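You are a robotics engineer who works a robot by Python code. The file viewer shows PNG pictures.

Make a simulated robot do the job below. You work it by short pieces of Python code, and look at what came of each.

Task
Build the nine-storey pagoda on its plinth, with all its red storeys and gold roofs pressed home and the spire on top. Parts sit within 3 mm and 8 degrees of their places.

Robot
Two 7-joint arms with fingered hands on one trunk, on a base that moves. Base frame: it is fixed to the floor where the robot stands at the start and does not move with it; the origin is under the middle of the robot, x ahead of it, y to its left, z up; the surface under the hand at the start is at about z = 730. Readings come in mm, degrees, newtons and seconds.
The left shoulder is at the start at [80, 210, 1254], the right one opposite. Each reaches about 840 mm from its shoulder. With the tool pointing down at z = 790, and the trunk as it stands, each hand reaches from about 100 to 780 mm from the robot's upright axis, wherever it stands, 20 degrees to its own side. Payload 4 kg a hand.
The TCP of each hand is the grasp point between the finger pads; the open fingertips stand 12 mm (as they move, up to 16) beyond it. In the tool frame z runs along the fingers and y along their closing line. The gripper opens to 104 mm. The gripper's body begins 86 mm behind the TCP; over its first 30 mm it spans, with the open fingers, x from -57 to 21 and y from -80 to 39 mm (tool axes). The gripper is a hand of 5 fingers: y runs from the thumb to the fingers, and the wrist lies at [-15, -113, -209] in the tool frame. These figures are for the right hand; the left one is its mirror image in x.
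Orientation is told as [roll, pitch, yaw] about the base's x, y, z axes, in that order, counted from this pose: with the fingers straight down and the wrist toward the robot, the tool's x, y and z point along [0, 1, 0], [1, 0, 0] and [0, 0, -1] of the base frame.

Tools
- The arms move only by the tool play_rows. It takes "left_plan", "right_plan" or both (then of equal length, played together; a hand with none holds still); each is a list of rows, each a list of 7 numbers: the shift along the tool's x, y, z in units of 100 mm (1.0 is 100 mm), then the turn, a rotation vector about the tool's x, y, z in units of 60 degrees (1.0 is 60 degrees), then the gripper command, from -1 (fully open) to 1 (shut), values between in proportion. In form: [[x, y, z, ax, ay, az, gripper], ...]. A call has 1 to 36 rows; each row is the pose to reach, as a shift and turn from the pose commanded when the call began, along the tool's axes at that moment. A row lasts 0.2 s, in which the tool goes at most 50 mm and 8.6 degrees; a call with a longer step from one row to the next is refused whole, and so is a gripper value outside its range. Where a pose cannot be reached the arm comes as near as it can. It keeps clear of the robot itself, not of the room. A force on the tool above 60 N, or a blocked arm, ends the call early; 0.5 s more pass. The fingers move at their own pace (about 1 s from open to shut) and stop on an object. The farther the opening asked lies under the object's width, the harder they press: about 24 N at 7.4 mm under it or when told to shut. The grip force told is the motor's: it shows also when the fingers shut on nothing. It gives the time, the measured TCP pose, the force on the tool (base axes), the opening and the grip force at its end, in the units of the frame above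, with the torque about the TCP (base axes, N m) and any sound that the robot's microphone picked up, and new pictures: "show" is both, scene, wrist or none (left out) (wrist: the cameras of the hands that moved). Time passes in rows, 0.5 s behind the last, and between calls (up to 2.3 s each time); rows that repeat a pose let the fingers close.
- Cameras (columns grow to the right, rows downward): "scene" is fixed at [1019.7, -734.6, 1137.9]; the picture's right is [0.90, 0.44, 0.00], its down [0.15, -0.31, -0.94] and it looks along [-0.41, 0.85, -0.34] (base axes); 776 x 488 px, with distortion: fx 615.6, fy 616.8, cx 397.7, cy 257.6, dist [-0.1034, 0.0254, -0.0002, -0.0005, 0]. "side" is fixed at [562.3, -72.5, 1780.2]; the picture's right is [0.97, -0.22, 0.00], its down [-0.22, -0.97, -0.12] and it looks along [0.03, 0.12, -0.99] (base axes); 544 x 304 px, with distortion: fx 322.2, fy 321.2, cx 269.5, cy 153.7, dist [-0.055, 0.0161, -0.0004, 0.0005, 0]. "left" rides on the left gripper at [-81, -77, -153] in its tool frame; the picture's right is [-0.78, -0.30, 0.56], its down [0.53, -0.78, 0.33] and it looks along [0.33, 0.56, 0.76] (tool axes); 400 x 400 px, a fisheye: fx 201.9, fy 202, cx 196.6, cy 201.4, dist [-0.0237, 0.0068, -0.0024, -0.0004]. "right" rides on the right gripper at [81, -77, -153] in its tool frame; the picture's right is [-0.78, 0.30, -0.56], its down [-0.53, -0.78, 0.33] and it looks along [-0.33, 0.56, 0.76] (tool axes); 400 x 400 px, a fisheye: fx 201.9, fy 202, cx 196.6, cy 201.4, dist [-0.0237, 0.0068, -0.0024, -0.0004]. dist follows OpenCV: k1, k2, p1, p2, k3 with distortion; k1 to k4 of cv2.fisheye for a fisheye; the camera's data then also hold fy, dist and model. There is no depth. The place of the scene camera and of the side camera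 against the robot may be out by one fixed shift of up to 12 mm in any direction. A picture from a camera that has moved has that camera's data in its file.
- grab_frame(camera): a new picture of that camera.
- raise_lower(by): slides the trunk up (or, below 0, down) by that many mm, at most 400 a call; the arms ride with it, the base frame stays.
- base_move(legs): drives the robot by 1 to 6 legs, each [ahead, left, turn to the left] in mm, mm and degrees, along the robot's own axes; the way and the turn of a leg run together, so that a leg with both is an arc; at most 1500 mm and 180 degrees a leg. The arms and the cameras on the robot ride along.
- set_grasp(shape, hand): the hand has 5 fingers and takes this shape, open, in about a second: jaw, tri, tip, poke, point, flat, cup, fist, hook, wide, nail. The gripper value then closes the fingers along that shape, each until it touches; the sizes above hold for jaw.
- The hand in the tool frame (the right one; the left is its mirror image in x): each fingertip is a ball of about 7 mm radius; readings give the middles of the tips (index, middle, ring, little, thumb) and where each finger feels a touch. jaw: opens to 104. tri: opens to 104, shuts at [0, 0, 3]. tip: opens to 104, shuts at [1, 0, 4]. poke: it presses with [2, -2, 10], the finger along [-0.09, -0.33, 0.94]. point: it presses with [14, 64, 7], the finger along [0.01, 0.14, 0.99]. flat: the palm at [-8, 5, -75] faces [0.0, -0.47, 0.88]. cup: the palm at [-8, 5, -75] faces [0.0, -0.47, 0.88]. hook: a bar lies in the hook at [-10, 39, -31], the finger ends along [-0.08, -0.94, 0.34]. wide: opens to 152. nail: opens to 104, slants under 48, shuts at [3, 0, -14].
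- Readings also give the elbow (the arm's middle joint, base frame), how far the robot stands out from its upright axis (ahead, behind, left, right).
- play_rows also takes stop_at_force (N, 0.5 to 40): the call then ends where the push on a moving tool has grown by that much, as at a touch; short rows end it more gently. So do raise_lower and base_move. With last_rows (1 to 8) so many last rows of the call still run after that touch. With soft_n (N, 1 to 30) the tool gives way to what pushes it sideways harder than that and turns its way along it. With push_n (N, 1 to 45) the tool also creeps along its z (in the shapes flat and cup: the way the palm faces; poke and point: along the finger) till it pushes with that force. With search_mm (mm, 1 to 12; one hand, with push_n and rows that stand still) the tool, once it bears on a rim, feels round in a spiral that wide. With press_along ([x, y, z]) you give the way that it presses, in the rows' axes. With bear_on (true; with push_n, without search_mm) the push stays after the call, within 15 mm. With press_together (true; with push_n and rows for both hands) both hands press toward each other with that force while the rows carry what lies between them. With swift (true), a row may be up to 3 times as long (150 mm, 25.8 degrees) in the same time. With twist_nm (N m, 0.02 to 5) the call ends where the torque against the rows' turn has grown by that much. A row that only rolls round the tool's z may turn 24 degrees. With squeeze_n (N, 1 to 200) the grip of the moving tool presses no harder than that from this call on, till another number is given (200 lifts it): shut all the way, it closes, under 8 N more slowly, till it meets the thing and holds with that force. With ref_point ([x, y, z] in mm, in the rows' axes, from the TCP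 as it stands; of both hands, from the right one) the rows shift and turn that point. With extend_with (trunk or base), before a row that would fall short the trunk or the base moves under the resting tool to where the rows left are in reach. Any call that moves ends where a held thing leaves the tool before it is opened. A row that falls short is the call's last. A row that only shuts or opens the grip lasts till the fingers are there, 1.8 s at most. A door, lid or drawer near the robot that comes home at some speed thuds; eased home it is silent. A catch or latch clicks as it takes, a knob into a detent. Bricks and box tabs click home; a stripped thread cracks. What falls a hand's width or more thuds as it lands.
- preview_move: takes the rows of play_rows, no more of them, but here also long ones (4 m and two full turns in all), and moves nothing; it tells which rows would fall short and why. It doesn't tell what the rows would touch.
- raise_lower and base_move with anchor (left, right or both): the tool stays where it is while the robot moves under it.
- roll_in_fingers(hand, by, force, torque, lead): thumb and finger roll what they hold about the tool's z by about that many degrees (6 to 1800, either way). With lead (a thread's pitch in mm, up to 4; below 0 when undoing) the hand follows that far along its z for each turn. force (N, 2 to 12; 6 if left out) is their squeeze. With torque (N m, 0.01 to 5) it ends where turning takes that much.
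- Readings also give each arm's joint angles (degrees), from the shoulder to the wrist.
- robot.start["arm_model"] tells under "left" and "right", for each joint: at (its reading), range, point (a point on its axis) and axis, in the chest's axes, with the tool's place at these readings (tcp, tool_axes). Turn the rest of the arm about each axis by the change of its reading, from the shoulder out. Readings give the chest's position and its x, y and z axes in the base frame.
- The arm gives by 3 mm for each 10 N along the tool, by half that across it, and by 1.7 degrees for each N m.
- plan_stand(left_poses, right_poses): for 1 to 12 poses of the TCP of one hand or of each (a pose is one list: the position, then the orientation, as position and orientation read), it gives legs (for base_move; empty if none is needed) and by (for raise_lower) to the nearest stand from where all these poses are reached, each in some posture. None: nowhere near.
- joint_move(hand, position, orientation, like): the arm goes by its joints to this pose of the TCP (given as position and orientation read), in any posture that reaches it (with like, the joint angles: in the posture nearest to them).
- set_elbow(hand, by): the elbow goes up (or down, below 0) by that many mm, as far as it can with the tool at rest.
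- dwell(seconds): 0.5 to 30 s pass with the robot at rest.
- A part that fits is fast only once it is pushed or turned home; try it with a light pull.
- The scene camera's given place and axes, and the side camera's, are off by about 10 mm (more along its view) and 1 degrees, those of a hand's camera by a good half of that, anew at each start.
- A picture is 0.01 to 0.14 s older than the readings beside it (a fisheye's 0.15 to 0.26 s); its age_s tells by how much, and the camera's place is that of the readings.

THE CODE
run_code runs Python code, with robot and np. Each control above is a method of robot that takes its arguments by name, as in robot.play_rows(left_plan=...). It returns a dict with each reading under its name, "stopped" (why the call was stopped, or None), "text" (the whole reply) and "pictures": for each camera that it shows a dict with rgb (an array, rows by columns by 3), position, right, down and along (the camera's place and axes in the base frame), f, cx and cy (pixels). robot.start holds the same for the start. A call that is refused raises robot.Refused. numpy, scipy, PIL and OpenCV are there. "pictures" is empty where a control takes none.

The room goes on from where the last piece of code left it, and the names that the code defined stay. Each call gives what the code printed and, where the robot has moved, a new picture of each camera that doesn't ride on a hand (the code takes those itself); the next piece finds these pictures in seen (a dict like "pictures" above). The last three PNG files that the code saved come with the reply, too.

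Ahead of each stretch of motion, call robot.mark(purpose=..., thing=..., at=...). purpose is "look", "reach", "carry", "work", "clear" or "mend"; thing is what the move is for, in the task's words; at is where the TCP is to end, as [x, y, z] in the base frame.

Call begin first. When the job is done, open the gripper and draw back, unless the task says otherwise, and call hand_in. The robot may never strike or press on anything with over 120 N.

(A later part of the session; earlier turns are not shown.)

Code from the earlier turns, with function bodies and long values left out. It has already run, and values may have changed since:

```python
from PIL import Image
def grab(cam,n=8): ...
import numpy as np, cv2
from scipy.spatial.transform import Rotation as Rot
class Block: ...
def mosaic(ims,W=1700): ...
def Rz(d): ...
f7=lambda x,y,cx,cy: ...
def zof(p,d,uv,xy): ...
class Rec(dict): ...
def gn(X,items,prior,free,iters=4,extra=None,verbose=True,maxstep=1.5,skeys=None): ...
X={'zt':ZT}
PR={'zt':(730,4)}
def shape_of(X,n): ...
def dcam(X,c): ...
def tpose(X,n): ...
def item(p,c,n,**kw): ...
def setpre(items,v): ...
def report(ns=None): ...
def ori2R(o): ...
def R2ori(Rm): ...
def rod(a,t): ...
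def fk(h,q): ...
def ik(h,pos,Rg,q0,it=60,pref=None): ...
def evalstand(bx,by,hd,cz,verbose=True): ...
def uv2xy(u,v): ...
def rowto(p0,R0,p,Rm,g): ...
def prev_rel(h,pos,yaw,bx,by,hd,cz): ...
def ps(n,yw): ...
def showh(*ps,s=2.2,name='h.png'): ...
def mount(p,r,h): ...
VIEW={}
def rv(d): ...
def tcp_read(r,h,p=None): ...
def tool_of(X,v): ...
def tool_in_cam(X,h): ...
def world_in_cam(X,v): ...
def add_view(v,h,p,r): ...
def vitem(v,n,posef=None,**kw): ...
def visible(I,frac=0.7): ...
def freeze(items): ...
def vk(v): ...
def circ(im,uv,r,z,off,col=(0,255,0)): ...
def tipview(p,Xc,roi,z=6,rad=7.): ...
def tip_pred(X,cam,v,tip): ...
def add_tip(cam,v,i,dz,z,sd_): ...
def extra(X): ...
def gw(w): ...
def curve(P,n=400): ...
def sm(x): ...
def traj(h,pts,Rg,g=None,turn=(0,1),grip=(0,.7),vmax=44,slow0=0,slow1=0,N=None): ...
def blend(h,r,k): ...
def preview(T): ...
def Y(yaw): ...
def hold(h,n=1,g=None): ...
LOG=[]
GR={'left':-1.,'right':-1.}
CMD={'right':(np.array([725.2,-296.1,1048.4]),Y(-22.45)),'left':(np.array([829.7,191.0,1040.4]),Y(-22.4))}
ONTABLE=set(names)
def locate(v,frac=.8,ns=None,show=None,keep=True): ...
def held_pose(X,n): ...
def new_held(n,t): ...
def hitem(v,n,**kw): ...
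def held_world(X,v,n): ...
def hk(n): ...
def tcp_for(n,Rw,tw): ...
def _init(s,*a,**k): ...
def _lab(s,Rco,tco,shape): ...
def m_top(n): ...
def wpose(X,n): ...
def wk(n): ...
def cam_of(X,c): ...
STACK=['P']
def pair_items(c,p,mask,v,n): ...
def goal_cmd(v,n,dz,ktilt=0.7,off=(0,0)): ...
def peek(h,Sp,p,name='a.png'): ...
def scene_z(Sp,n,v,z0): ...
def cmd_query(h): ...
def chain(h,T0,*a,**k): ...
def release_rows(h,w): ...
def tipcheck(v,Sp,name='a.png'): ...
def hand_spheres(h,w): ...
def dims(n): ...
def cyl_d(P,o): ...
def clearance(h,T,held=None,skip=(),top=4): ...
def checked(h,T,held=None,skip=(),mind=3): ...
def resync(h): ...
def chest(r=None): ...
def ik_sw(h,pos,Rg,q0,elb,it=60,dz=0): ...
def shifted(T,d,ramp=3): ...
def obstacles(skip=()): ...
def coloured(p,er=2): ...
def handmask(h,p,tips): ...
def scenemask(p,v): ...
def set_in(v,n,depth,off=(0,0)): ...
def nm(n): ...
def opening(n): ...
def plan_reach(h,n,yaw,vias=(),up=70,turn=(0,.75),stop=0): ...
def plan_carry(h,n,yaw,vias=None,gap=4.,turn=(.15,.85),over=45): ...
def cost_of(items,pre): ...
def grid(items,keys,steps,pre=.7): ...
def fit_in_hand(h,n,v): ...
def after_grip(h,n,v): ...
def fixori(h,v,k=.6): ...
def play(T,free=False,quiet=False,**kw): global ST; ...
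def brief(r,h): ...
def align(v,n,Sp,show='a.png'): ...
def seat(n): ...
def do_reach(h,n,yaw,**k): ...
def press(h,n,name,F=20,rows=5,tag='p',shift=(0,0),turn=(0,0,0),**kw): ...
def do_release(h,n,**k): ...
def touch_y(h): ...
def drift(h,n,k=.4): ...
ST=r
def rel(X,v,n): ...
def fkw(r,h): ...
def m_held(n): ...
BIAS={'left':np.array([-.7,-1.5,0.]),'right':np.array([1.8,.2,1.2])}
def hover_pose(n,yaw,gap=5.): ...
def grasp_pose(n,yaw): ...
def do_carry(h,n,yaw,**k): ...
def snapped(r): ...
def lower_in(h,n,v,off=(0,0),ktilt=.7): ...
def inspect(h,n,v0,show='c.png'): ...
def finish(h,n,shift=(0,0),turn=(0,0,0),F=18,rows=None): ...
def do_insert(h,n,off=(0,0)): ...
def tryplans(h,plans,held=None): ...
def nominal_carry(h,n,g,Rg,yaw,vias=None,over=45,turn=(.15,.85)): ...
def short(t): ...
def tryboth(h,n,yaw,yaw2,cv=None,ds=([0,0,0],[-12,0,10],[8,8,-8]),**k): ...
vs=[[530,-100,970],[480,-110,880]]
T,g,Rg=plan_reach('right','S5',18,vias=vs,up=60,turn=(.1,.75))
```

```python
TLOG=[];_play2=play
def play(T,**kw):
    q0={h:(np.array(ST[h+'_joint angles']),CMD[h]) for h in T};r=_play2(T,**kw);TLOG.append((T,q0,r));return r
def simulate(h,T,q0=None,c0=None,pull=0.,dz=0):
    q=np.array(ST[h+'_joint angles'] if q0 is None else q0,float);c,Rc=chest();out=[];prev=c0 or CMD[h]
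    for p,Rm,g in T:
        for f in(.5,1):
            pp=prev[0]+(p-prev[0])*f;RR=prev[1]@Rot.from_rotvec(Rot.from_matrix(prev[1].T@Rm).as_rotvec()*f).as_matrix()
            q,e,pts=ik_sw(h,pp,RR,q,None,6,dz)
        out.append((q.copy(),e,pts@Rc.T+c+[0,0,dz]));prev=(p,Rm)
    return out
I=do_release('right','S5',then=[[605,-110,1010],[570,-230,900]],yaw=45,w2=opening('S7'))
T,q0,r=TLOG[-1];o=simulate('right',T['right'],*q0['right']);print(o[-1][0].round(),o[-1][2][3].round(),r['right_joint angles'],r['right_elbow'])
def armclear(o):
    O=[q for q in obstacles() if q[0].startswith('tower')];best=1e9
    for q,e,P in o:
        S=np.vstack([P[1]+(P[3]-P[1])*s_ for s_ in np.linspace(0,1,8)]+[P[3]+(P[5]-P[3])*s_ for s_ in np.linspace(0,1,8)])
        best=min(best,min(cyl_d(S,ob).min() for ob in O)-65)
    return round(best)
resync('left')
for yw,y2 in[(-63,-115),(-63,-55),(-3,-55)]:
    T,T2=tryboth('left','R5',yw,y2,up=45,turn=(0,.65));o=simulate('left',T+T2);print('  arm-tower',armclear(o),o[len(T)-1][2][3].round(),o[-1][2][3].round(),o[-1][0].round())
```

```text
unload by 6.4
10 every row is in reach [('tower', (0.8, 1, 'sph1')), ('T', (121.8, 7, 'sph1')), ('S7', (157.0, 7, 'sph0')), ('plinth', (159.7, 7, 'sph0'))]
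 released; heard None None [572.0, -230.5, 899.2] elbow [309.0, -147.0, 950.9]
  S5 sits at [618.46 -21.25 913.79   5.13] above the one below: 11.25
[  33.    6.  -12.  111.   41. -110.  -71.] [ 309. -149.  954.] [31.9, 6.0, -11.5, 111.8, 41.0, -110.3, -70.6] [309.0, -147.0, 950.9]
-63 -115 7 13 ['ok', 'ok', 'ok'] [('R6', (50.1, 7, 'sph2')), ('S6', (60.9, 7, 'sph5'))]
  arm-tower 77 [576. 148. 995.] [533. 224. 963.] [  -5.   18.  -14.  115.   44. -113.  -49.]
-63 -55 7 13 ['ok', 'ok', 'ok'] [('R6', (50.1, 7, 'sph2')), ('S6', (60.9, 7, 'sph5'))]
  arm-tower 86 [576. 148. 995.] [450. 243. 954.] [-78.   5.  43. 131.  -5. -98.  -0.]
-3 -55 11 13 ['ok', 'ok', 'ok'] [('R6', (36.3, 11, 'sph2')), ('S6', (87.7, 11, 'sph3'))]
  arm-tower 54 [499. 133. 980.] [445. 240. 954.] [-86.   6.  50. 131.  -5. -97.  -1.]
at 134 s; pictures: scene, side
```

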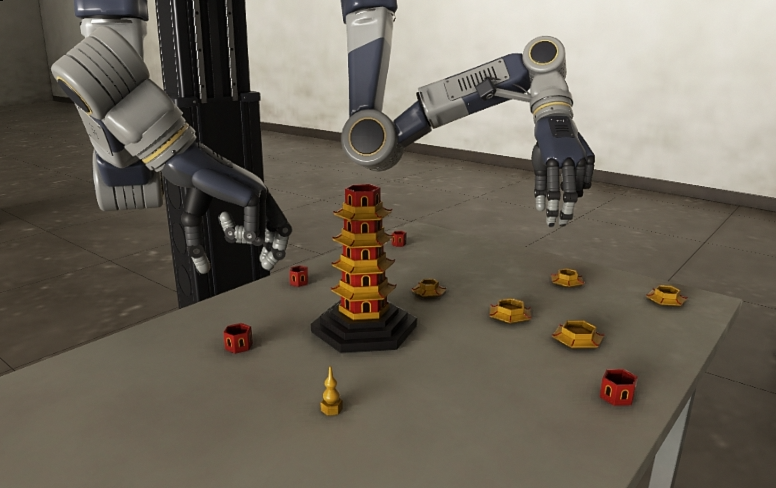

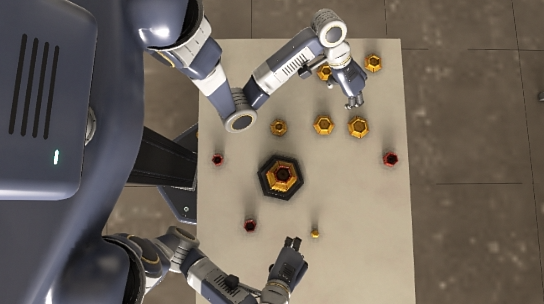

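```python
_checked=checked
def checked(h,T,held=None,skip=(),mind=3):
    _checked(h,T,held,skip,mind);o=simulate(h,T);a=armclear(o);print('  arm to tower',a,'end joints',o[-1][0].round());assert a>20
I=do_reach('left','R5',-63,up=45,turn=(0,.65))
_=do_carry('left','R5',-55,gap=4)
```

```text
7 rows: every row is in reach [('R5', (3.3, 7, 'sph0')), ('R6', (50.1, 7, 'sph2')), ('S6', (60.9, 7, 'sph5')), ('R8', (136.1, 7, 'sph6'))]
  arm to tower 90 end joints [-15.  32.  54.  59.  11. -70. -80.]
left t 137.2 pos [910.5, 85.2, 752.1] ori [-0.1, 0.0, -63.0] F [-0.6, 0.2, 0.5] w 38.1 gf 23.7   
   elbow [577. 146. 991.] q [-15.  32.  54.  59.  11. -71. -80.] chest 1252.9 left_touch: [[-8.7, 21.0, 3.5], [8.4, 22.7, 5.2], -, -, [-0.3, -23.4, 3.1]]
gR5 ['S6', 'R7', 'R6'] delta [-1.04  0.6  -0.29  0.08  0.3   0.07] tcp [910.36  83.74 751.65] [  0.23   0.16 -63.04]
 expected [ 0.2  -3.83 21.45] in hand [ 0.16 -1.64 21.46 -0.05  0.58 -0.37]
13 rows: every row is in reach [('tower', (4.0, 13, 'part')), ('R6', (38.5, 1, 'part')), ('S6', (75.4, 1, 'sph5')), ('other hand', (110.7, 13, ''))]
  arm to tower 83 end joints [-80.   5.  44. 131.  -5. -97.   0.]
  on the way [('tower', (30.4, 11, 'part')), ('R6', (38.5, 1, 'part'))]
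left t 140.5 pos [622.1, -21.5, 969.7] ori [0.0, -0.6, -54.8] F [0.3, 0.6, -0.9] w 34.4 gf 24.0   
   elbow [451. 247. 952.] q [-78.   4.  43. 131.  -4. -97.   0.] chest 1251.4 left_touch: [[-9.5, 21.0, 4.8], [8.5, 21.9, 4.5], -, -, [-1.6, -23.4, 3.5]]
hR5 ['R8', 'R9', 'R7', 'S8', 'R6', 'S7'] delta [-0.41  0.13 -0.59  0.08  0.13 -0.04] tcp [622.17 -21.96 969.53] [  0.1   -0.48 -54.79]
  pre 1.3 [ 2.82  0.6  34.75] [0.32 0.36 0.14]
  pre 0.6 [ 2.9   0.48 34.66] [-0.22  0.09  0.22]
  pre 0 [ 3.05  0.59 34.71] [-0.34 -0.07  0.26]
 held [ 0.2  -1.35 21.24 -0.2   0.26 -0.02] sd [0.16 0.22 0.31 0.31 0.36 0.28] 
 tcp [621.93 -21.56 969.89] [  0.07  -0.58 -54.79] cmd [619.33 -20.39 968.82] [  0.07  -0.4  -54.8 ] top [618.41 -21.1  913.92   4.93] rim,home [29.94 26.84]
at 141 s; pictures: scene, side, b.png, a.png
```

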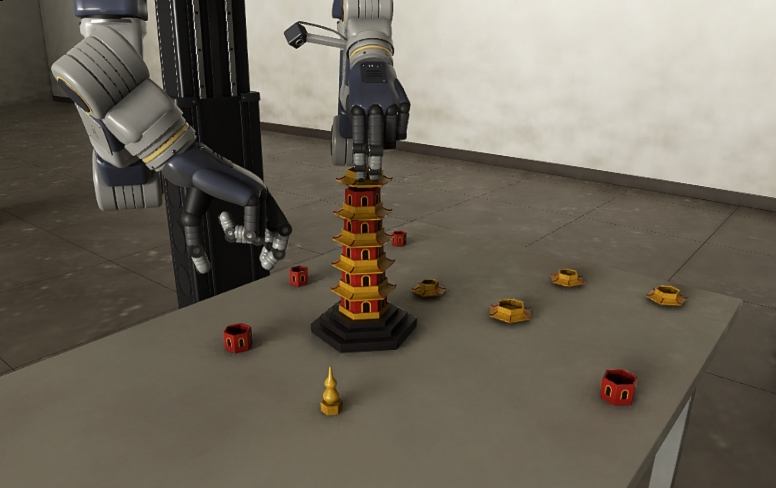

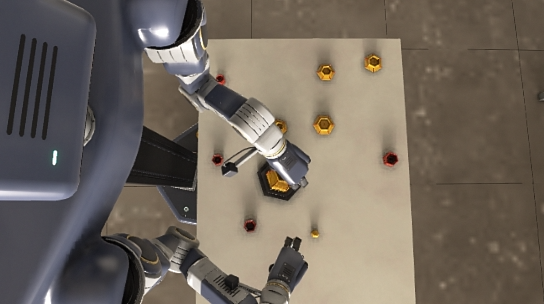

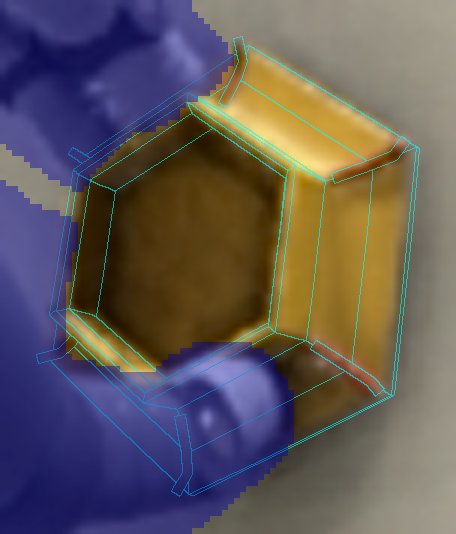

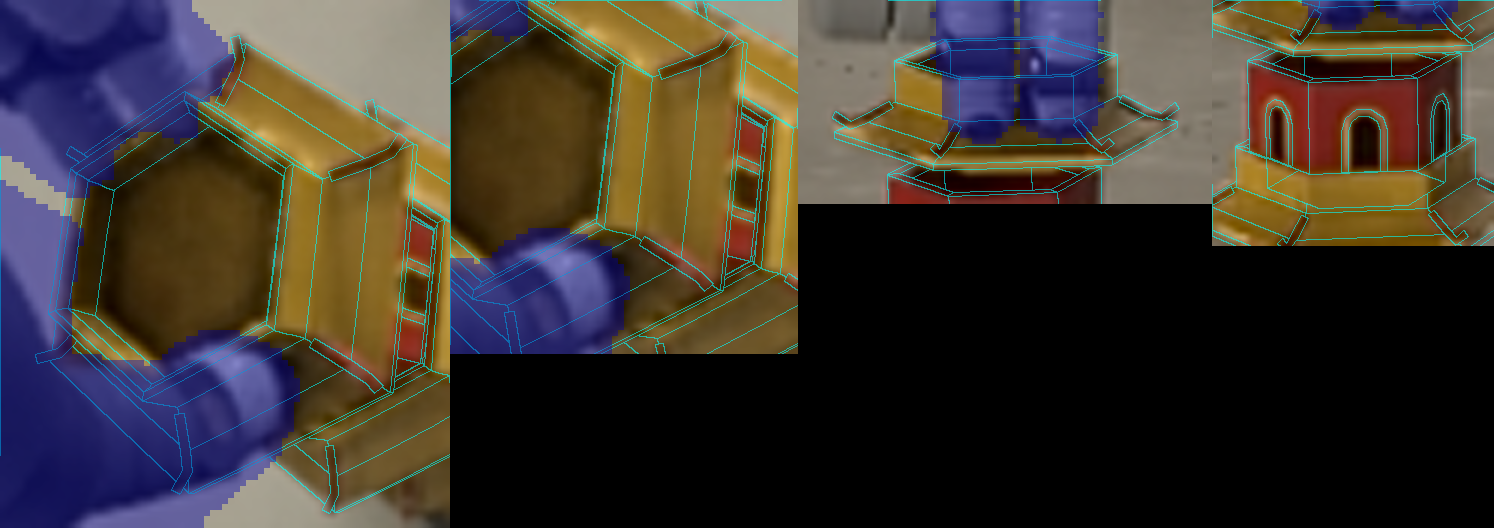

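```python
def drift(h,n,k=.4): return k*((tool_of(X,'h'+n)[0]-CMD[h][0])[:2]-([0,-.7] if h=='left' else [0,0]))
do_insert('left','R5',off=drift('left','R5',.4))
```

```text
left t 141.6 pos [618.3, -22.0, 960.8] ori [0.1, 0.0, -54.7] F [0.0, 0.3, -0.3] w 34.4 gf 23.6   
   elbow [456. 258. 952.] q [-79.   2.  42. 131.  -4. -96.   2.] chest 1251.4 left_touch: [[-8.4, 21.2, 4.1], [7.7, 21.0, 5.5], -, -, [0.2, -23.1, 2.5]]
sR557 ['R8', 'R9', 'R7', 'S8', 'R6', 'S7'] delta [-0.56  0.12 -1.03 -0.06  0.27  0.05] tcp [618.35 -22.44 960.88] [  0.35  -0.05 -54.73]
  pre 1.3 [-1.2   0.73 26.71] [ 0.36 -0.19  1.07]
  pre 0.6 [-0.87  0.46 26.56] [-0.37 -0.35  0.78]
  pre 0 [-0.91  0.77 26.4 ] [-0.69  0.17  0.72]
 held [-0.49 -1.66 21.13 -0.76 -0.28  0.33] sd [0.16 0.2  0.28 0.29 0.35 0.27] 
 tcp [618.53 -21.62 961.48] [  0.22  -0.19 -54.72] cmd [617.52 -21.58 960.84] [  0.27  -0.1  -54.86] top [618.19 -21.32 913.94   4.89] rim,home [29.94 26.84]
  depth 3.5 off [-0.91  0.77] turn [-0.69  0.17  0.72]
left t 143.0 pos [619.2, -23.1, 958.2] ori [0.1, -0.8, -55.1] F [0.0, 1.2, 17.1] w 34.9 gf 24.2 | HEARD snap 
   elbow [455. 260. 953.] q [-79.   1.  42. 130.  -3. -94.   3.] chest 1253.4 left_touch: [[-10.1, 20.6, 4.6], [9.6, 21.9, 6.3], -, -, [-1.0, -23.4, 2.7]]
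  R5 sits at [618.07 -21.2  938.95   4.97] above the one below: 25.01
  home would be 26.84
  snap True height over home -1.83
at 143 s; pictures: scene, side, c.png, a.png, b.png
```

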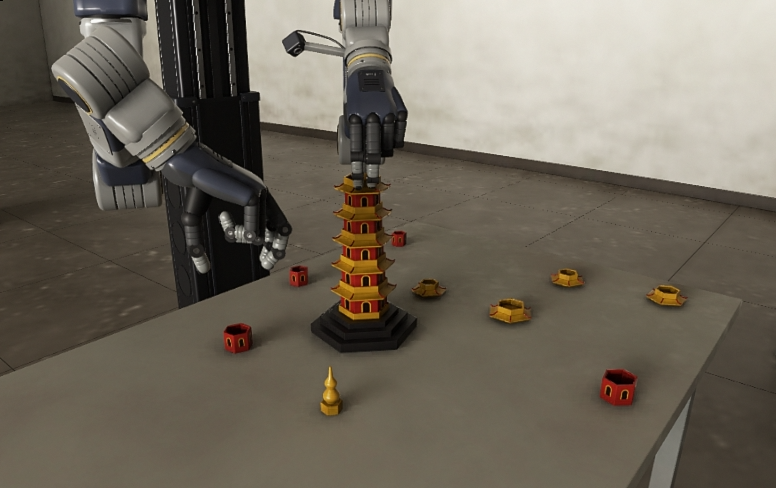

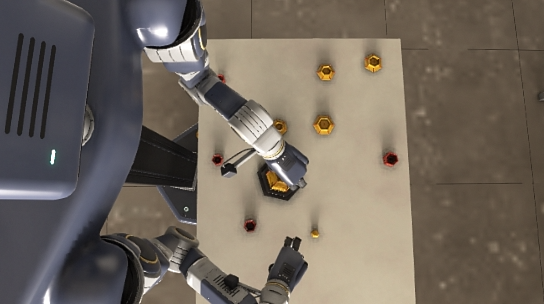

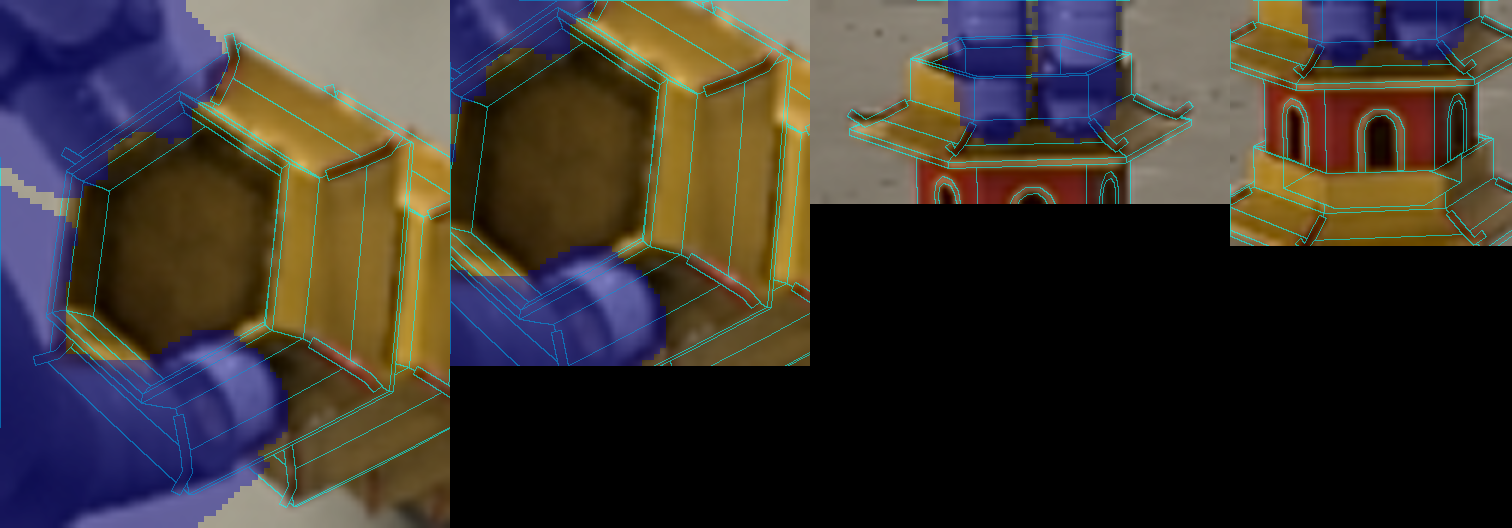

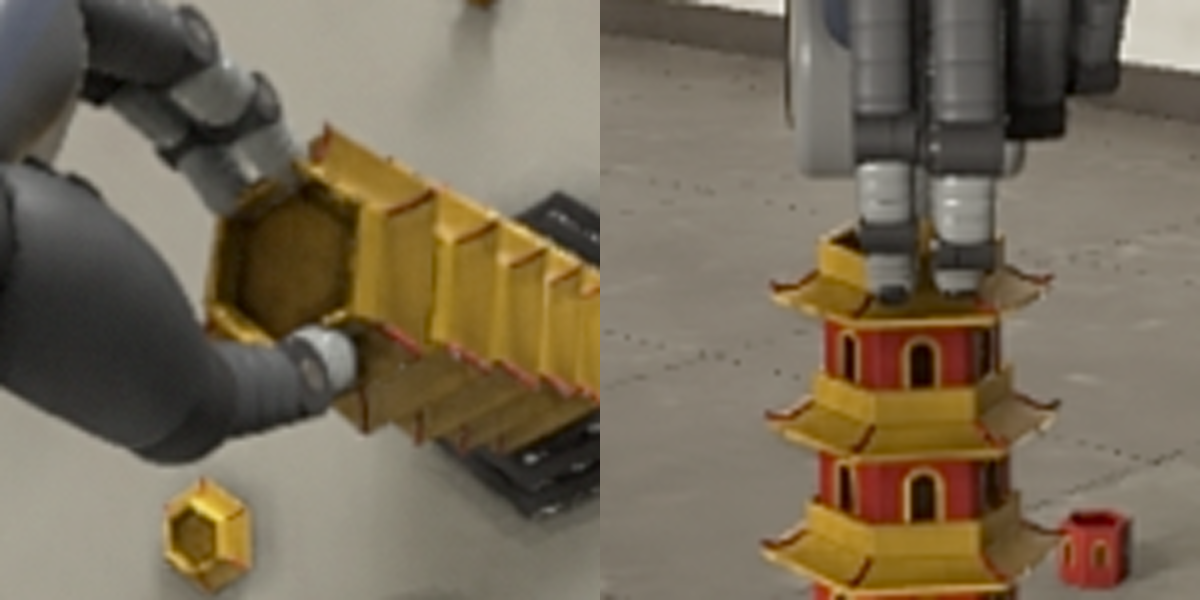

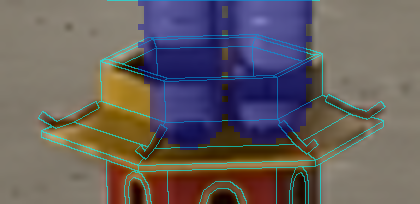

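```python
PLUG=3.9
for k_,h_ in zip('6789',(28.9,28.4,27.9,27.2)): X[f'S{k_}.h']=h_-X['S:h']
def lower_in(h,n,v,off=(0,0),ktilt=.7):
    rim,home=seat(n);gap=rel(X,v,n)[0][2]-rim;pa,Ra=goal_cmd(v,n,rim,ktilt=ktilt,off=off)
    zs=([min(gap-.5,2.5)] if gap>1 else [max(gap,-1.5)+.5])+([0,-4.2,-4.2] if n[0]=='R' else [0,-3,-6,-6])
    return play({h:[(pa+[0,0,z],Ra,1.) for z in zs]},stop_at_force=5)
I=do_release('left','R5')
for yw,y2 in[(-62,-55),(-2,-55),(-62,-115)]:
    T,T2=tryboth('left','S6',yw,y2,vias=[[740,10,1005],[900,-10,900]],up=55,turn=(0.1,.75),ds=([0,0,0],[10,-5,-8]));o=simulate('left',T+T2);print('  arm-tower',armclear(o),o[len(T)-1][2][3].round(),o[len(T)-1][0].round(),o[-1][0].round())
```

```text
unload by 6.0
5 every row is in reach 
 released; heard None None [617.5, -21.2, 984.5] elbow [447.7, 221.1, 954.1]
  R5 sits at [618.22 -21.16 939.44   5.28] above the one below: 25.50
-62 -55 13 14 ['ok', '( 13: joint 4 at its end (1 is at the shoulder); short '] [('tower', (16.6, 1, 'sph2')), ('other hand', (113.6, 1, ''))]
  arm-tower 47 [ 671.  131. 1073.] [ -4.  55.  45.  14.  -2. -45. -68.] [ -79.   12.   45.  132.   -8. -103.   -5.]
-2 -55 14 14 ['ok', 'ok'] [('tower', (16.6, 1, 'sph2')), ('other hand', (113.3, 1, ''))]
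  arm-tower 28 [ 603.   87. 1044.] [-24.  48.  45.  30. -55. -39.  35.] [ -81.   12.   48.  132.   -8. -103.   -6.]
-62 -115 13 14 ['ok', '( 13: joint 4 at its end (1 is at the shoulder); short '] [('tower', (16.6, 1, 'sph2')), ('other hand', (113.6, 1, ''))]
  arm-tower 47 [ 671.  131. 1073.] [ -4.  55.  45.  14.  -2. -45. -68.] [  -2.   22.  -17.  116.   47. -115.  -45.]
at 145 s; pictures: scene, side
```

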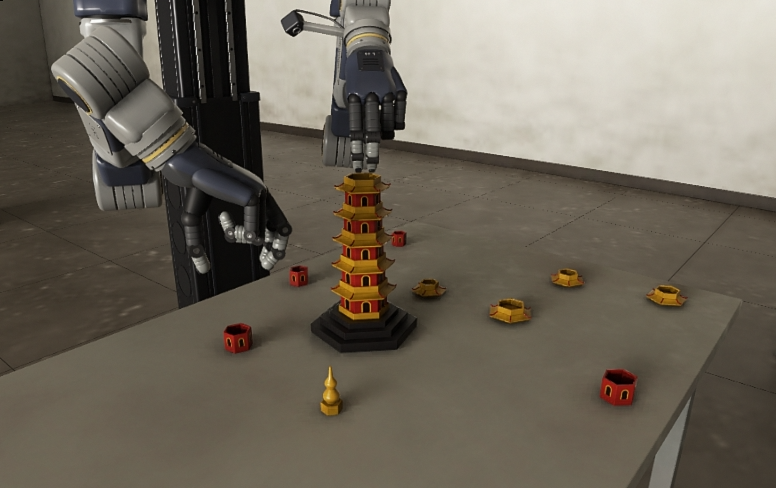

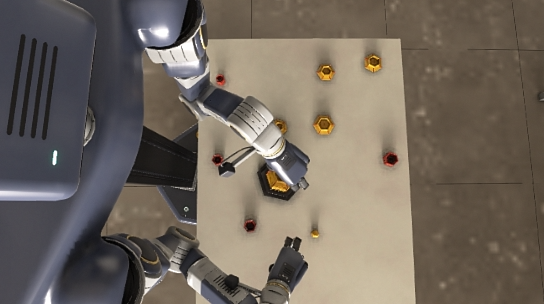

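```python
for vs,cv,t1,t2 in[([[730,70,1005],[910,70,880]],[[983,-41,850],[900,70,900],[730,60,1035]],(.45,.85),(.08,.5)),([[740,40,1005],[910,30,880]],[[983,-41,850],[880,40,920],[730,30,1035]],(.4,.85),(.08,.5))]:
    T,g,Rg=plan_reach('left','S6',-2,vias=vs,up=55,turn=t1);T2=nominal_carry('left','S6',g,Rg,-55,cv,turn=t2)
    o=simulate('left',T+T2)
    print(len(T),len(T2),[short(preview({'left':shifted(T+T2,d)})) for d in([0,0,0],[10,-5,-8])],clearance('left',T)[:2],[armclear([q]) for q in o],o[len(T)-1][0].round(),o[-1][0].round())
```

```text
16 17 ['ok', 'ok'] [('S6', (7.0, 16, 'sph2')), ('tower', (17.0, 1, 'sph0'))] [143, 137, 123, 107, 89, 76, 68, 61, 54, 46, 39, 32, 31, 30, 29, 30, 28, 28, 32, 37, 42, 47, 52, 57, 60, 67, 75, 85, 98, 115, 134, 142, 144] [-25.  49.  50.  30. -59. -38.  34.] [ -82.   12.   49.  132.   -8. -103.   -6.]
16 16 ['ok', 'ok'] [('S6', (7.0, 16, 'sph2')), ('tower', (17.3, 1, 'sph2'))] [140, 129, 112, 96, 81, 71, 64, 58, 50, 42, 34, 30, 31, 29, 29, 30, 28, 28, 31, 36, 41, 46, 51, 56, 62, 70, 79, 91, 109, 131, 141, 144] [-24.  49.  49.  30. -58. -38.  35.] [ -81.   12.   48.  132.   -8. -103.   -6.]
at 145 s; pictures: scene, side
```

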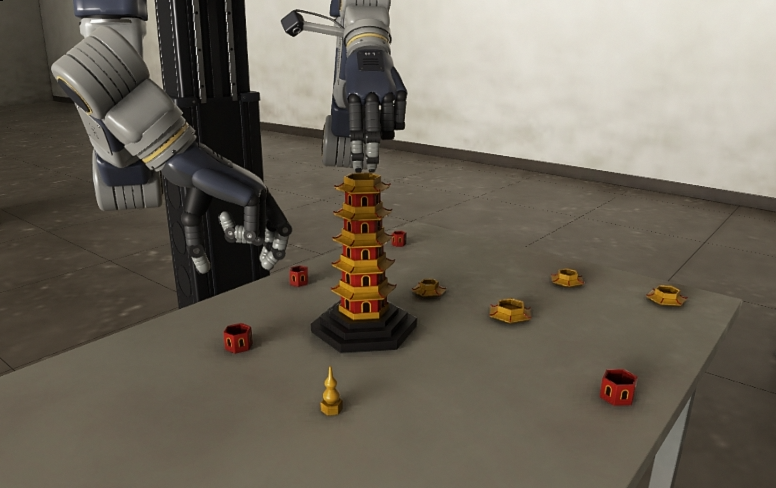

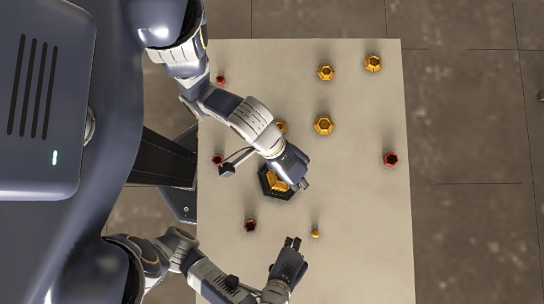

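```python
def careful_reach(h,n,yaw,tol=(1.5,3,1.5),**k):
    T,g,Rg=plan_reach(h,n,yaw,**k);checked(h,T,mind=.3)
    robot.mark(purpose='reach',thing=nm(n),at=g.round(1).tolist())
    r=play({h:T+T[-1:]*2});v='a'+n;p=grab(h,2);add_view(v,h,p,r)
    its=locate(v,ns=[q for q in ONTABLE if q not in('P','T')],frac=.55,keep=False);fixori(h,v)
    t,Rt=tool_of(X,v);Rw,tw=tpose(X,n);new_held(n,Rt.T@(tw-t))
    for j in(3,4): PR[f'H{n}.{j}']=(0,.2)
    PR[f'H{n}.2']=(X[f'H{n}.2'],.4);I=hitem(v,n);grid([I],hk(n)[:2],[np.arange(-2,2.1,1)]*2)
    for pre in(.6,0): I['pre']=pre;gn(X,[I],PR,hk(n),iters=3,verbose=False)
    e=np.array([X[q] for q in hk(n)]);want=np.array([0,-1.2,g[2]-X['zt']+.5]);err=e[:3]-want;print(' part in the open hand',e,'error',err)
    assert np.abs(err).max()<9
    T=[];g2=CMD[h][0];R2=CMD[h][1]
    if (np.abs(err)>tol).any() or abs(e[5])>3:
        g2=g2+Rt@err;R2=Rz(e[5])@R2;T=[(g2,R2,GR[h])]
    r=play({h:T+[(g2,R2,1.)]*2})
    I,p=after_grip(h,n,'g'+n);Image.fromarray(I['b'].show()).save('b.png')
    assert r[h+'_gripper_force']>18 and r[h+'_grip_width']>2*X[n+'.a']-14
careful_reach('left','S6',-62,tol=(2.5,4,2.5),vias=[[740,10,1005],[900,-10,900]],up=55,turn=(0.1,.75))
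```

```text
13 rows: every row is in reach [('S6', (7.0, 13, 'sph2')), ('tower', (16.6, 1, 'sph2')), ('other hand', (113.6, 1, '')), ('R6', (162.6, 13, 'sph6'))]
  arm to tower 50 end joints [ -4.  55.  45.  14.  -2. -45. -68.]
left t 149.0 pos [983.1, -42.2, 755.5] ori [-0.1, -0.2, -62.0] F [0.5, -0.1, 0.0] w 59.3 gf 0.0   
   elbow [ 663.  129. 1063.] q [ -6.  53.  43.  19.   1. -47. -68.] chest 1253.5
aS6 ['S6'] delta [-1.84  1.63 -1.73 -0.01 -0.03  0.33] tcp [982.53 -44.82 757.16] [ -0.15  -0.2  -62.31]
 part in the open hand [ 2.43 -3.48 27.03 -0.02 -0.02  0.7 ] error [ 2.43 -2.28  1.13]
left t 150.7 pos [983.0, -42.5, 755.5] ori [-0.3, -0.3, -62.1] F [-0.2, 0.4, 0.1] w 31.3 gf 24.1   
   elbow [ 663.  129. 1063.] q [ -6.  54.  43.  19.   1. -47. -68.] chest 1253.5 left_touch: [[-8.5, 17.5, 4.0], [9.0, 16.7, 3.6], -, -, [-0.4, -20.4, 3.3]]
gS6 [] delta [0. 0. 0. 0. 0. 0.] tcp [983.27 -42.92 755.42] [ -0.24  -0.23 -62.04]
 expected [ 0.86 -2.25 25.19] in hand [ 2.3  -1.65 25.37  0.31 -0.62  0.45]
at 151 s; pictures: scene, side, b.png
```

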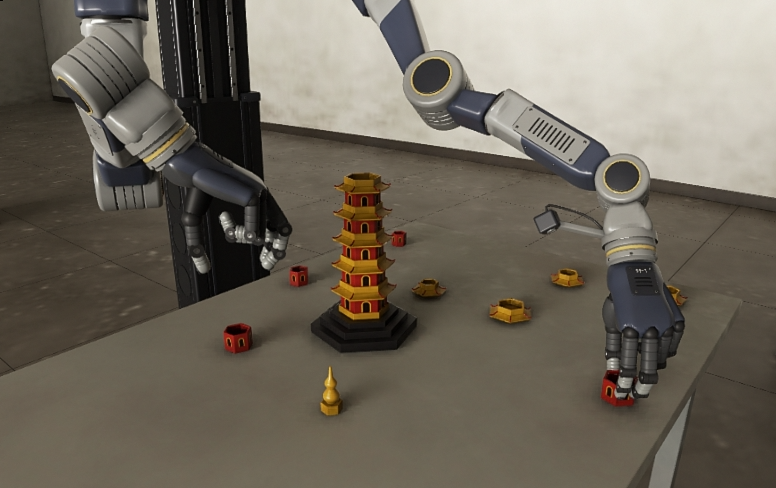

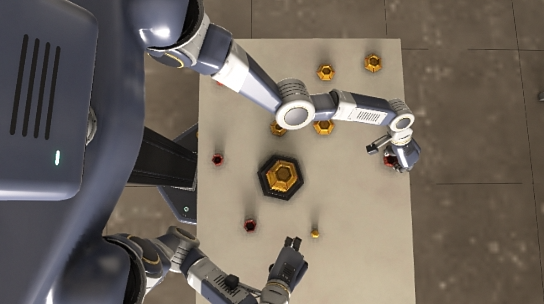

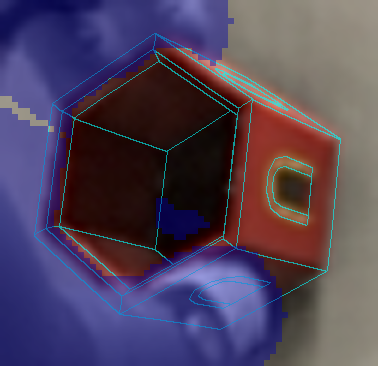

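```python
src13=r'''
def second_item(v,n):
    q=STACK[-2];top=STACK[-1]
    def P_(X,pose): Rc,tc=cam_of(X,v);return Rc@pose[0],Rc@pose[1]+tc
    part=lambda X,k:(*P_(X,wpose(X,k)),m_top(k)(shape_of(X,k)));fh=hitem(v,n)['f']
    return dict(p=VIEW[v]['p'],c=v,n=q,kind=q[0],mesh=m_top(q),mask=VIEW[v]['mask'],f=lambda X:(*P_(X,wpose(X,q)),shape_of(X,q)),
       ctx=lambda X:([part(X,STACK[-4] if q[0]=='R' else STACK[-3])],[part(X,top),(*fh(X)[:2],m_held(n)(shape_of(X,n)))]))
def align(v,n,Sp,show='a.png'):
    h=VIEW[v]['h'];lm=locate(v,ns=[q for q in ONTABLE if q not in('P','T')],keep=False)
    for I in lm: I['w']=.3
    freeze(lm)
    A=pair_items(v,VIEW[v]['p'],VIEW[v]['mask'],v,n);B=pair_items('scene',Sp,scenemask(Sp,v),v,n)
    if n[0]=='R': A.append(second_item(v,n))
    d=grid(A[:1],hk(n)[:2],[np.arange(-1,1.1,1),np.arange(-2,2.1,1)])
    d2=grid(A[1:],vk(v)[:2],[np.arange(-1.5,1.6,1.5)]*2)
    d3=grid([A[0],B[0]],[hk(n)[2]],[np.arange(-2,2.1,1)])
    fr=vk(v)+hk(n)+wk(STACK[-1])
    pr=dict(PR);pr.update({k:(0,1.3 if k[-1] in'012' else .2) for k in vk(v)})
    for pre,it in((1.2,3),(.6,3),(0,4)):
        setpre(A+B,pre);sd_=gn(X,lm+A+B,pr,fr,iters=it,verbose=False);print('  pre',pre,*rel(X,v,n))
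    fixori(h,v)
    print(' held',np.array([X[k] for k in hk(n)]),'sd',np.array([sd_[k] for k in hk(n)]),'\n tcp',tool_of(X,v)[0],R2ori(tool_of(X,v)[1]),'cmd',CMD[h][0],R2ori(CMD[h][1]),'top',np.array([X[k] for k in wk(STACK[-1])]),'rim,home',np.array(seat(n)))
    if show: Image.fromarray(mosaic([I['b'].show() for I in A+B if 'b' in I],1900)).save(show)
    return lm,A,B
'''
exec(src13)
X['HS6.2']=26.2;PR['HS6.2']=(26.2,1.5);BIAS['left']=np.array([1.,-1.3,.5])
_=do_carry('left','S6',-55,gap=4.8)
```

```text
14 rows: every row is in reach [('tower', (4.2, 14, 'part')), ('other hand', (117.9, 14, '')), ('R6', (172.4, 1, 'sph7')), ('plinth', (202.9, 14, 'part'))]
  arm to tower 46 end joints [ -74.   11.   39.  132.   -7. -104.   -4.]
  on the way [('tower', (31.4, 12, 'part')), ('other hand', (132.6, 12, ''))]
left t 155.1 pos [617.9, -24.1, 989.3] ori [-0.1, 0.3, -55.7] F [0.2, -0.4, 0.1] w 28.7 gf 24.2   
   elbow [446. 210. 960.] q [ -77.   12.   42.  132.   -8. -104.   -4.] chest 1252.6 left_touch: [[-9.7, 17.0, 4.6], [9.3, 16.8, 4.3], -, -, [-0.7, -20.6, 3.0]]
hS6 ['R8', 'R9', 'R7', 'S8', 'R6', 'S7'] delta [-0.96 -1.36 -1.64  0.13  0.23 -0.06] tcp [616.25 -24.32 990.24] [  0.07   0.43 -55.6 ]
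  pre 1.2 [-0.53 -0.48 25.78] [ 0.78 -0.4  -1.03]
  pre 0.6 [-0.54 -0.29 25.88] [ 0.57 -0.68 -0.86]
  pre 0 [-0.69 -0.1  26.02] [ 0.99 -0.53 -0.56]
 held [ 2.26 -1.65 25.63  1.    0.12  0.1 ] sd [0.18 0.23 0.27 0.45 0.56 0.37] 
 tcp [616.45 -24.   990.73] [ -0.    0.4 -55.6] cmd [616.15 -22.55 991.86] [ -0.07   0.36 -55.62] top [617.97 -21.12 939.09   5.06] rim,home [21.4 11.6]
at 155 s; pictures: scene, side, a.png
```

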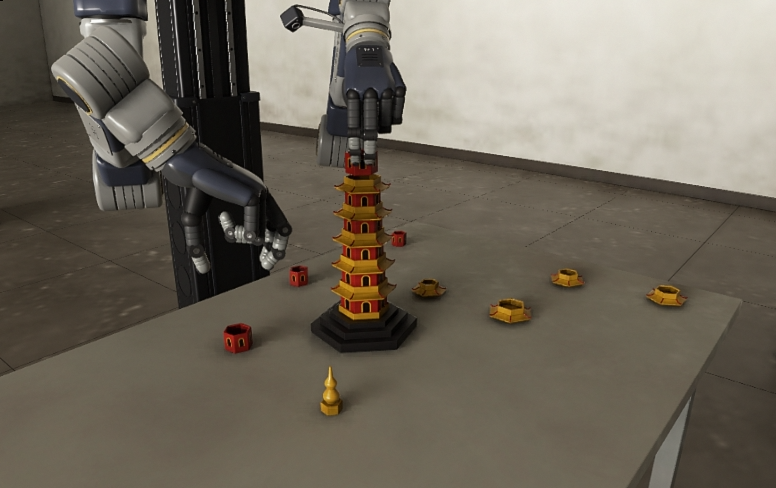

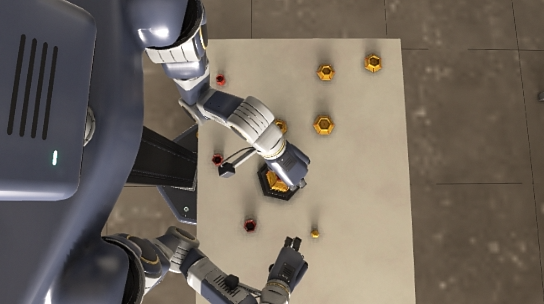

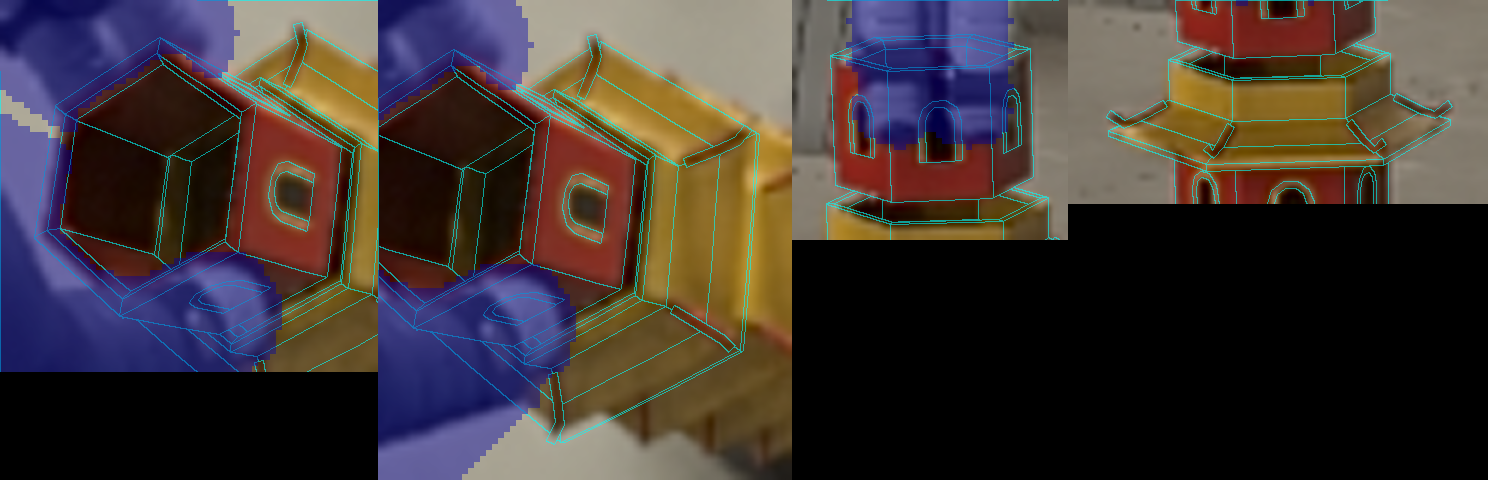

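```python
do_insert('left','S6',off=drift('left','S6',.4))
```

```text
left t 156.3 pos [619.2, -23.0, 980.7] ori [-0.8, -0.1, -55.2] F [-0.2, 1.1, -0.6] w 28.7 gf 24.1   
   elbow [447. 227. 953.] q [ -78.    8.   42.  132.   -6. -101.   -2.] chest 1252.6 left_touch: [[-8.4, 16.7, 4.0], [9.1, 16.5, 4.2], -, -, [-0.1, -20.7, 2.8]]
sS663 ['R8', 'R9', 'R7', 'S8', 'R6', 'S7'] delta [-1.61 -0.65 -0.66 -0.03  0.28 -0.03] tcp [617.35 -23.57 980.7 ] [ -0.5   -0.14 -55.12]
  pre 1.2 [ 0.62 -0.95 16.35] [ 0.57 -0.25 -0.1 ]
  pre 0.6 [ 0.51 -0.75 16.16] [ 0.72  0.22 -0.17]
  pre 0 [ 0.68 -0.6  16.33] [ 0.9  -0.05 -0.4 ]
 held [ 2.04 -1.82 25.47  1.19  0.62 -0.32] sd [0.21 0.3  0.31 0.54 0.72 0.42] 
 tcp [618.51 -24.16 981.09] [ -0.63   0.09 -55.1 ] cmd [617.47 -22.52 981.19] [ -0.69   0.06 -55.08] top [618.21 -21.02 939.28   4.98] rim,home [21.4 11.6]
  depth 5.1 off [ 0.68 -0.6 ] turn [ 0.9  -0.05 -0.4 ]
left t 157.7 pos [617.0, -22.6, 973.8] ori [-1.4, -1.0, -55.1] F [0.4, 0.8, 18.1] w 28.9 gf 24.0 | HEARD snap 
   elbow [450. 243. 952.] q [-78.   5.  42. 132.  -3. -98.   1.] chest 1252.2 left_touch: [[-9.3, 17.6, 4.0], [8.7, 18.0, 3.6], -, -, [0.6, -19.5, 3.2]]
  S6 sits at [617.72 -21.28 950.41   4.81] above the one below: 11.14
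  home would be 11.60
  snap True height over home -0.46
at 158 s; pictures: scene, side, c.png, a.png, b.png
```

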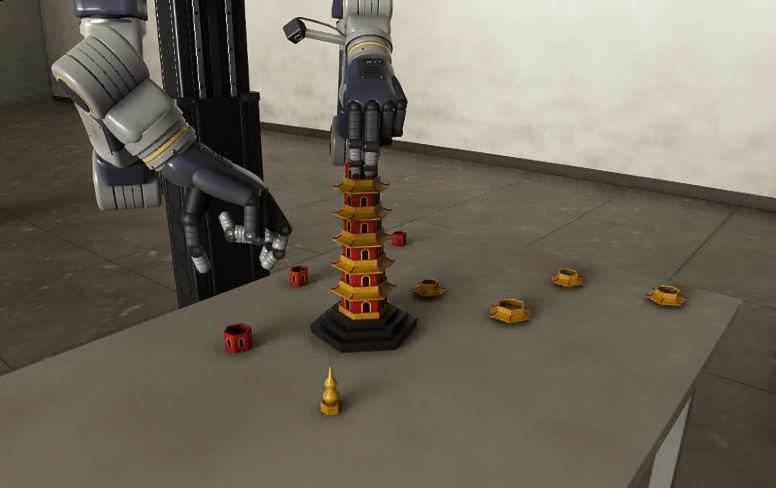

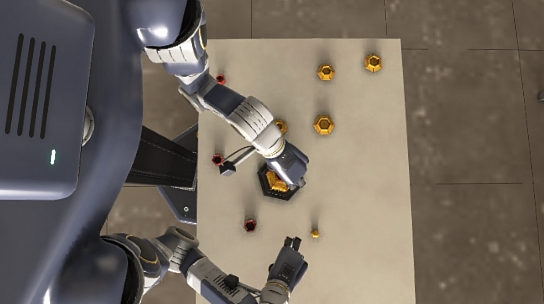

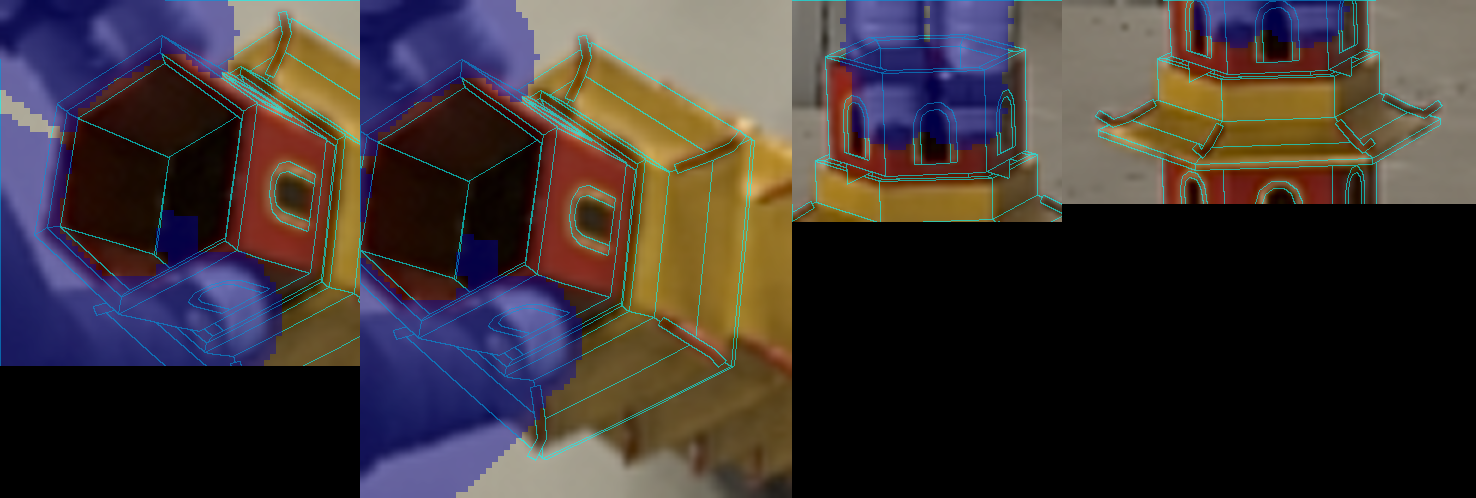

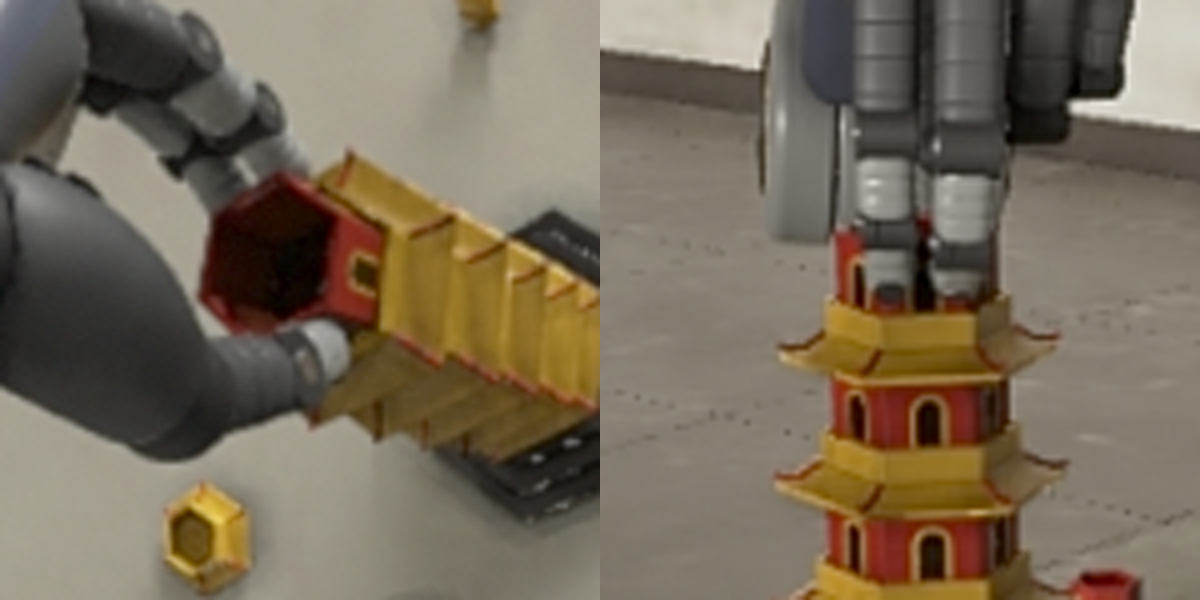

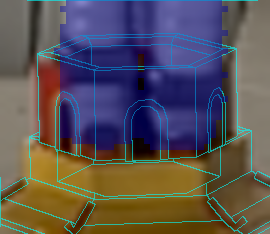

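```python
def release_by_trunk(h,n,by):
    T=release_rows(h,2*X[n+'.a']+16)
    robot.mark(purpose='clear',thing=nm(n),at=(T[-1][0]+[0,0,by]).round(1).tolist())
    r=play({h:T+T[-1:]});assert r[h+'_grip_width']>2*X[n+'.a']+10 and r[h+'_gripper_force']<1
    trunk(by)
    p=grab(h,1);add_view('c'+n,h,p,ST);Sp=grab('scene',3);I=scene_z(Sp,n,'c'+n,X[f'W{n}.z']);STACK.append(n)
    for q in'xy': X[f'W{n}.{q}']=.5*(X[f'W{n}.{q}']+X[f'W{STACK[-2]}.{q}'])
    X[f'W{n}.yaw']=X['P.yaw']+.3*(X[f'W{n}.yaw']-X['P.yaw'])
    for k in wk(n): PR[k]=(X[k],.3)
    return I
def trunk(by):
    global ST
    r=robot.raise_lower(by=by);ST=r;LOG.append(r)
    for h in CMD: resync(h)
    print('trunk',r['stopped'],r['chest position'],r['left_position'],r['right_position'],CMD['left'][0],CMD['right'][0],r.get('heard'))
I=release_by_trunk('left','S6',70);Image.fromarray(I['b'].show()).save('b.png')
for yw,y2 in[(-43,-55),(-103,-115)]:
    T,T2=tryboth('left','R6',yw,y2,vias=[[720,60,1030]],up=70,turn=(0.1,.75));o=simulate('left',T+T2);print('  arm-tower',armclear(o),o[len(T)-1][0].round(),o[-1][0].round())
```

```text
unload by 5.1
left t 159.5 pos [617.0, -23.4, 971.2] ori [-1.3, -0.4, -55.2] F [0.2, 0.0, 0.6] w 54.4 gf 0.1   
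   elbow [451. 246. 954.] q [-78.   5.  42. 132.  -3. -98.   1.] chest 1253.9
trunk None [314.3, 86.7, 1322.0] [616.8, -22.2, 1041.8] [569.8, -231.7, 968.9] [ 617.03  -22.33 1041.84] [ 570.8  -230.63  970.14] None
  S6 sits at [618.3  -21.   950.74   4.81] above the one below: 11.46
-43 -55 12 12 ['ok', 'ok', 'ok'] [('tower', (48.6, 2, 'sph0')), ('R9', (84.4, 12, 'sph6'))]
  arm-tower 145 [-58.  -5.  65.  76.  29. -43. -42.] [-82.  -4.  44. 128.  -1. -89.   6.]
-103 -115 12 12 ['ok', 'ok', 'ok'] [('tower', (48.3, 2, 'sph0')), ('plinth', (97.5, 12, 'sph3'))]
  arm-tower 118 [ -11.   25.   53.   53.   13.  -87. -119.] [ -17.   12.    0.  113.   38. -110.  -57.]
at 161 s; pictures: scene, side, b.png
```

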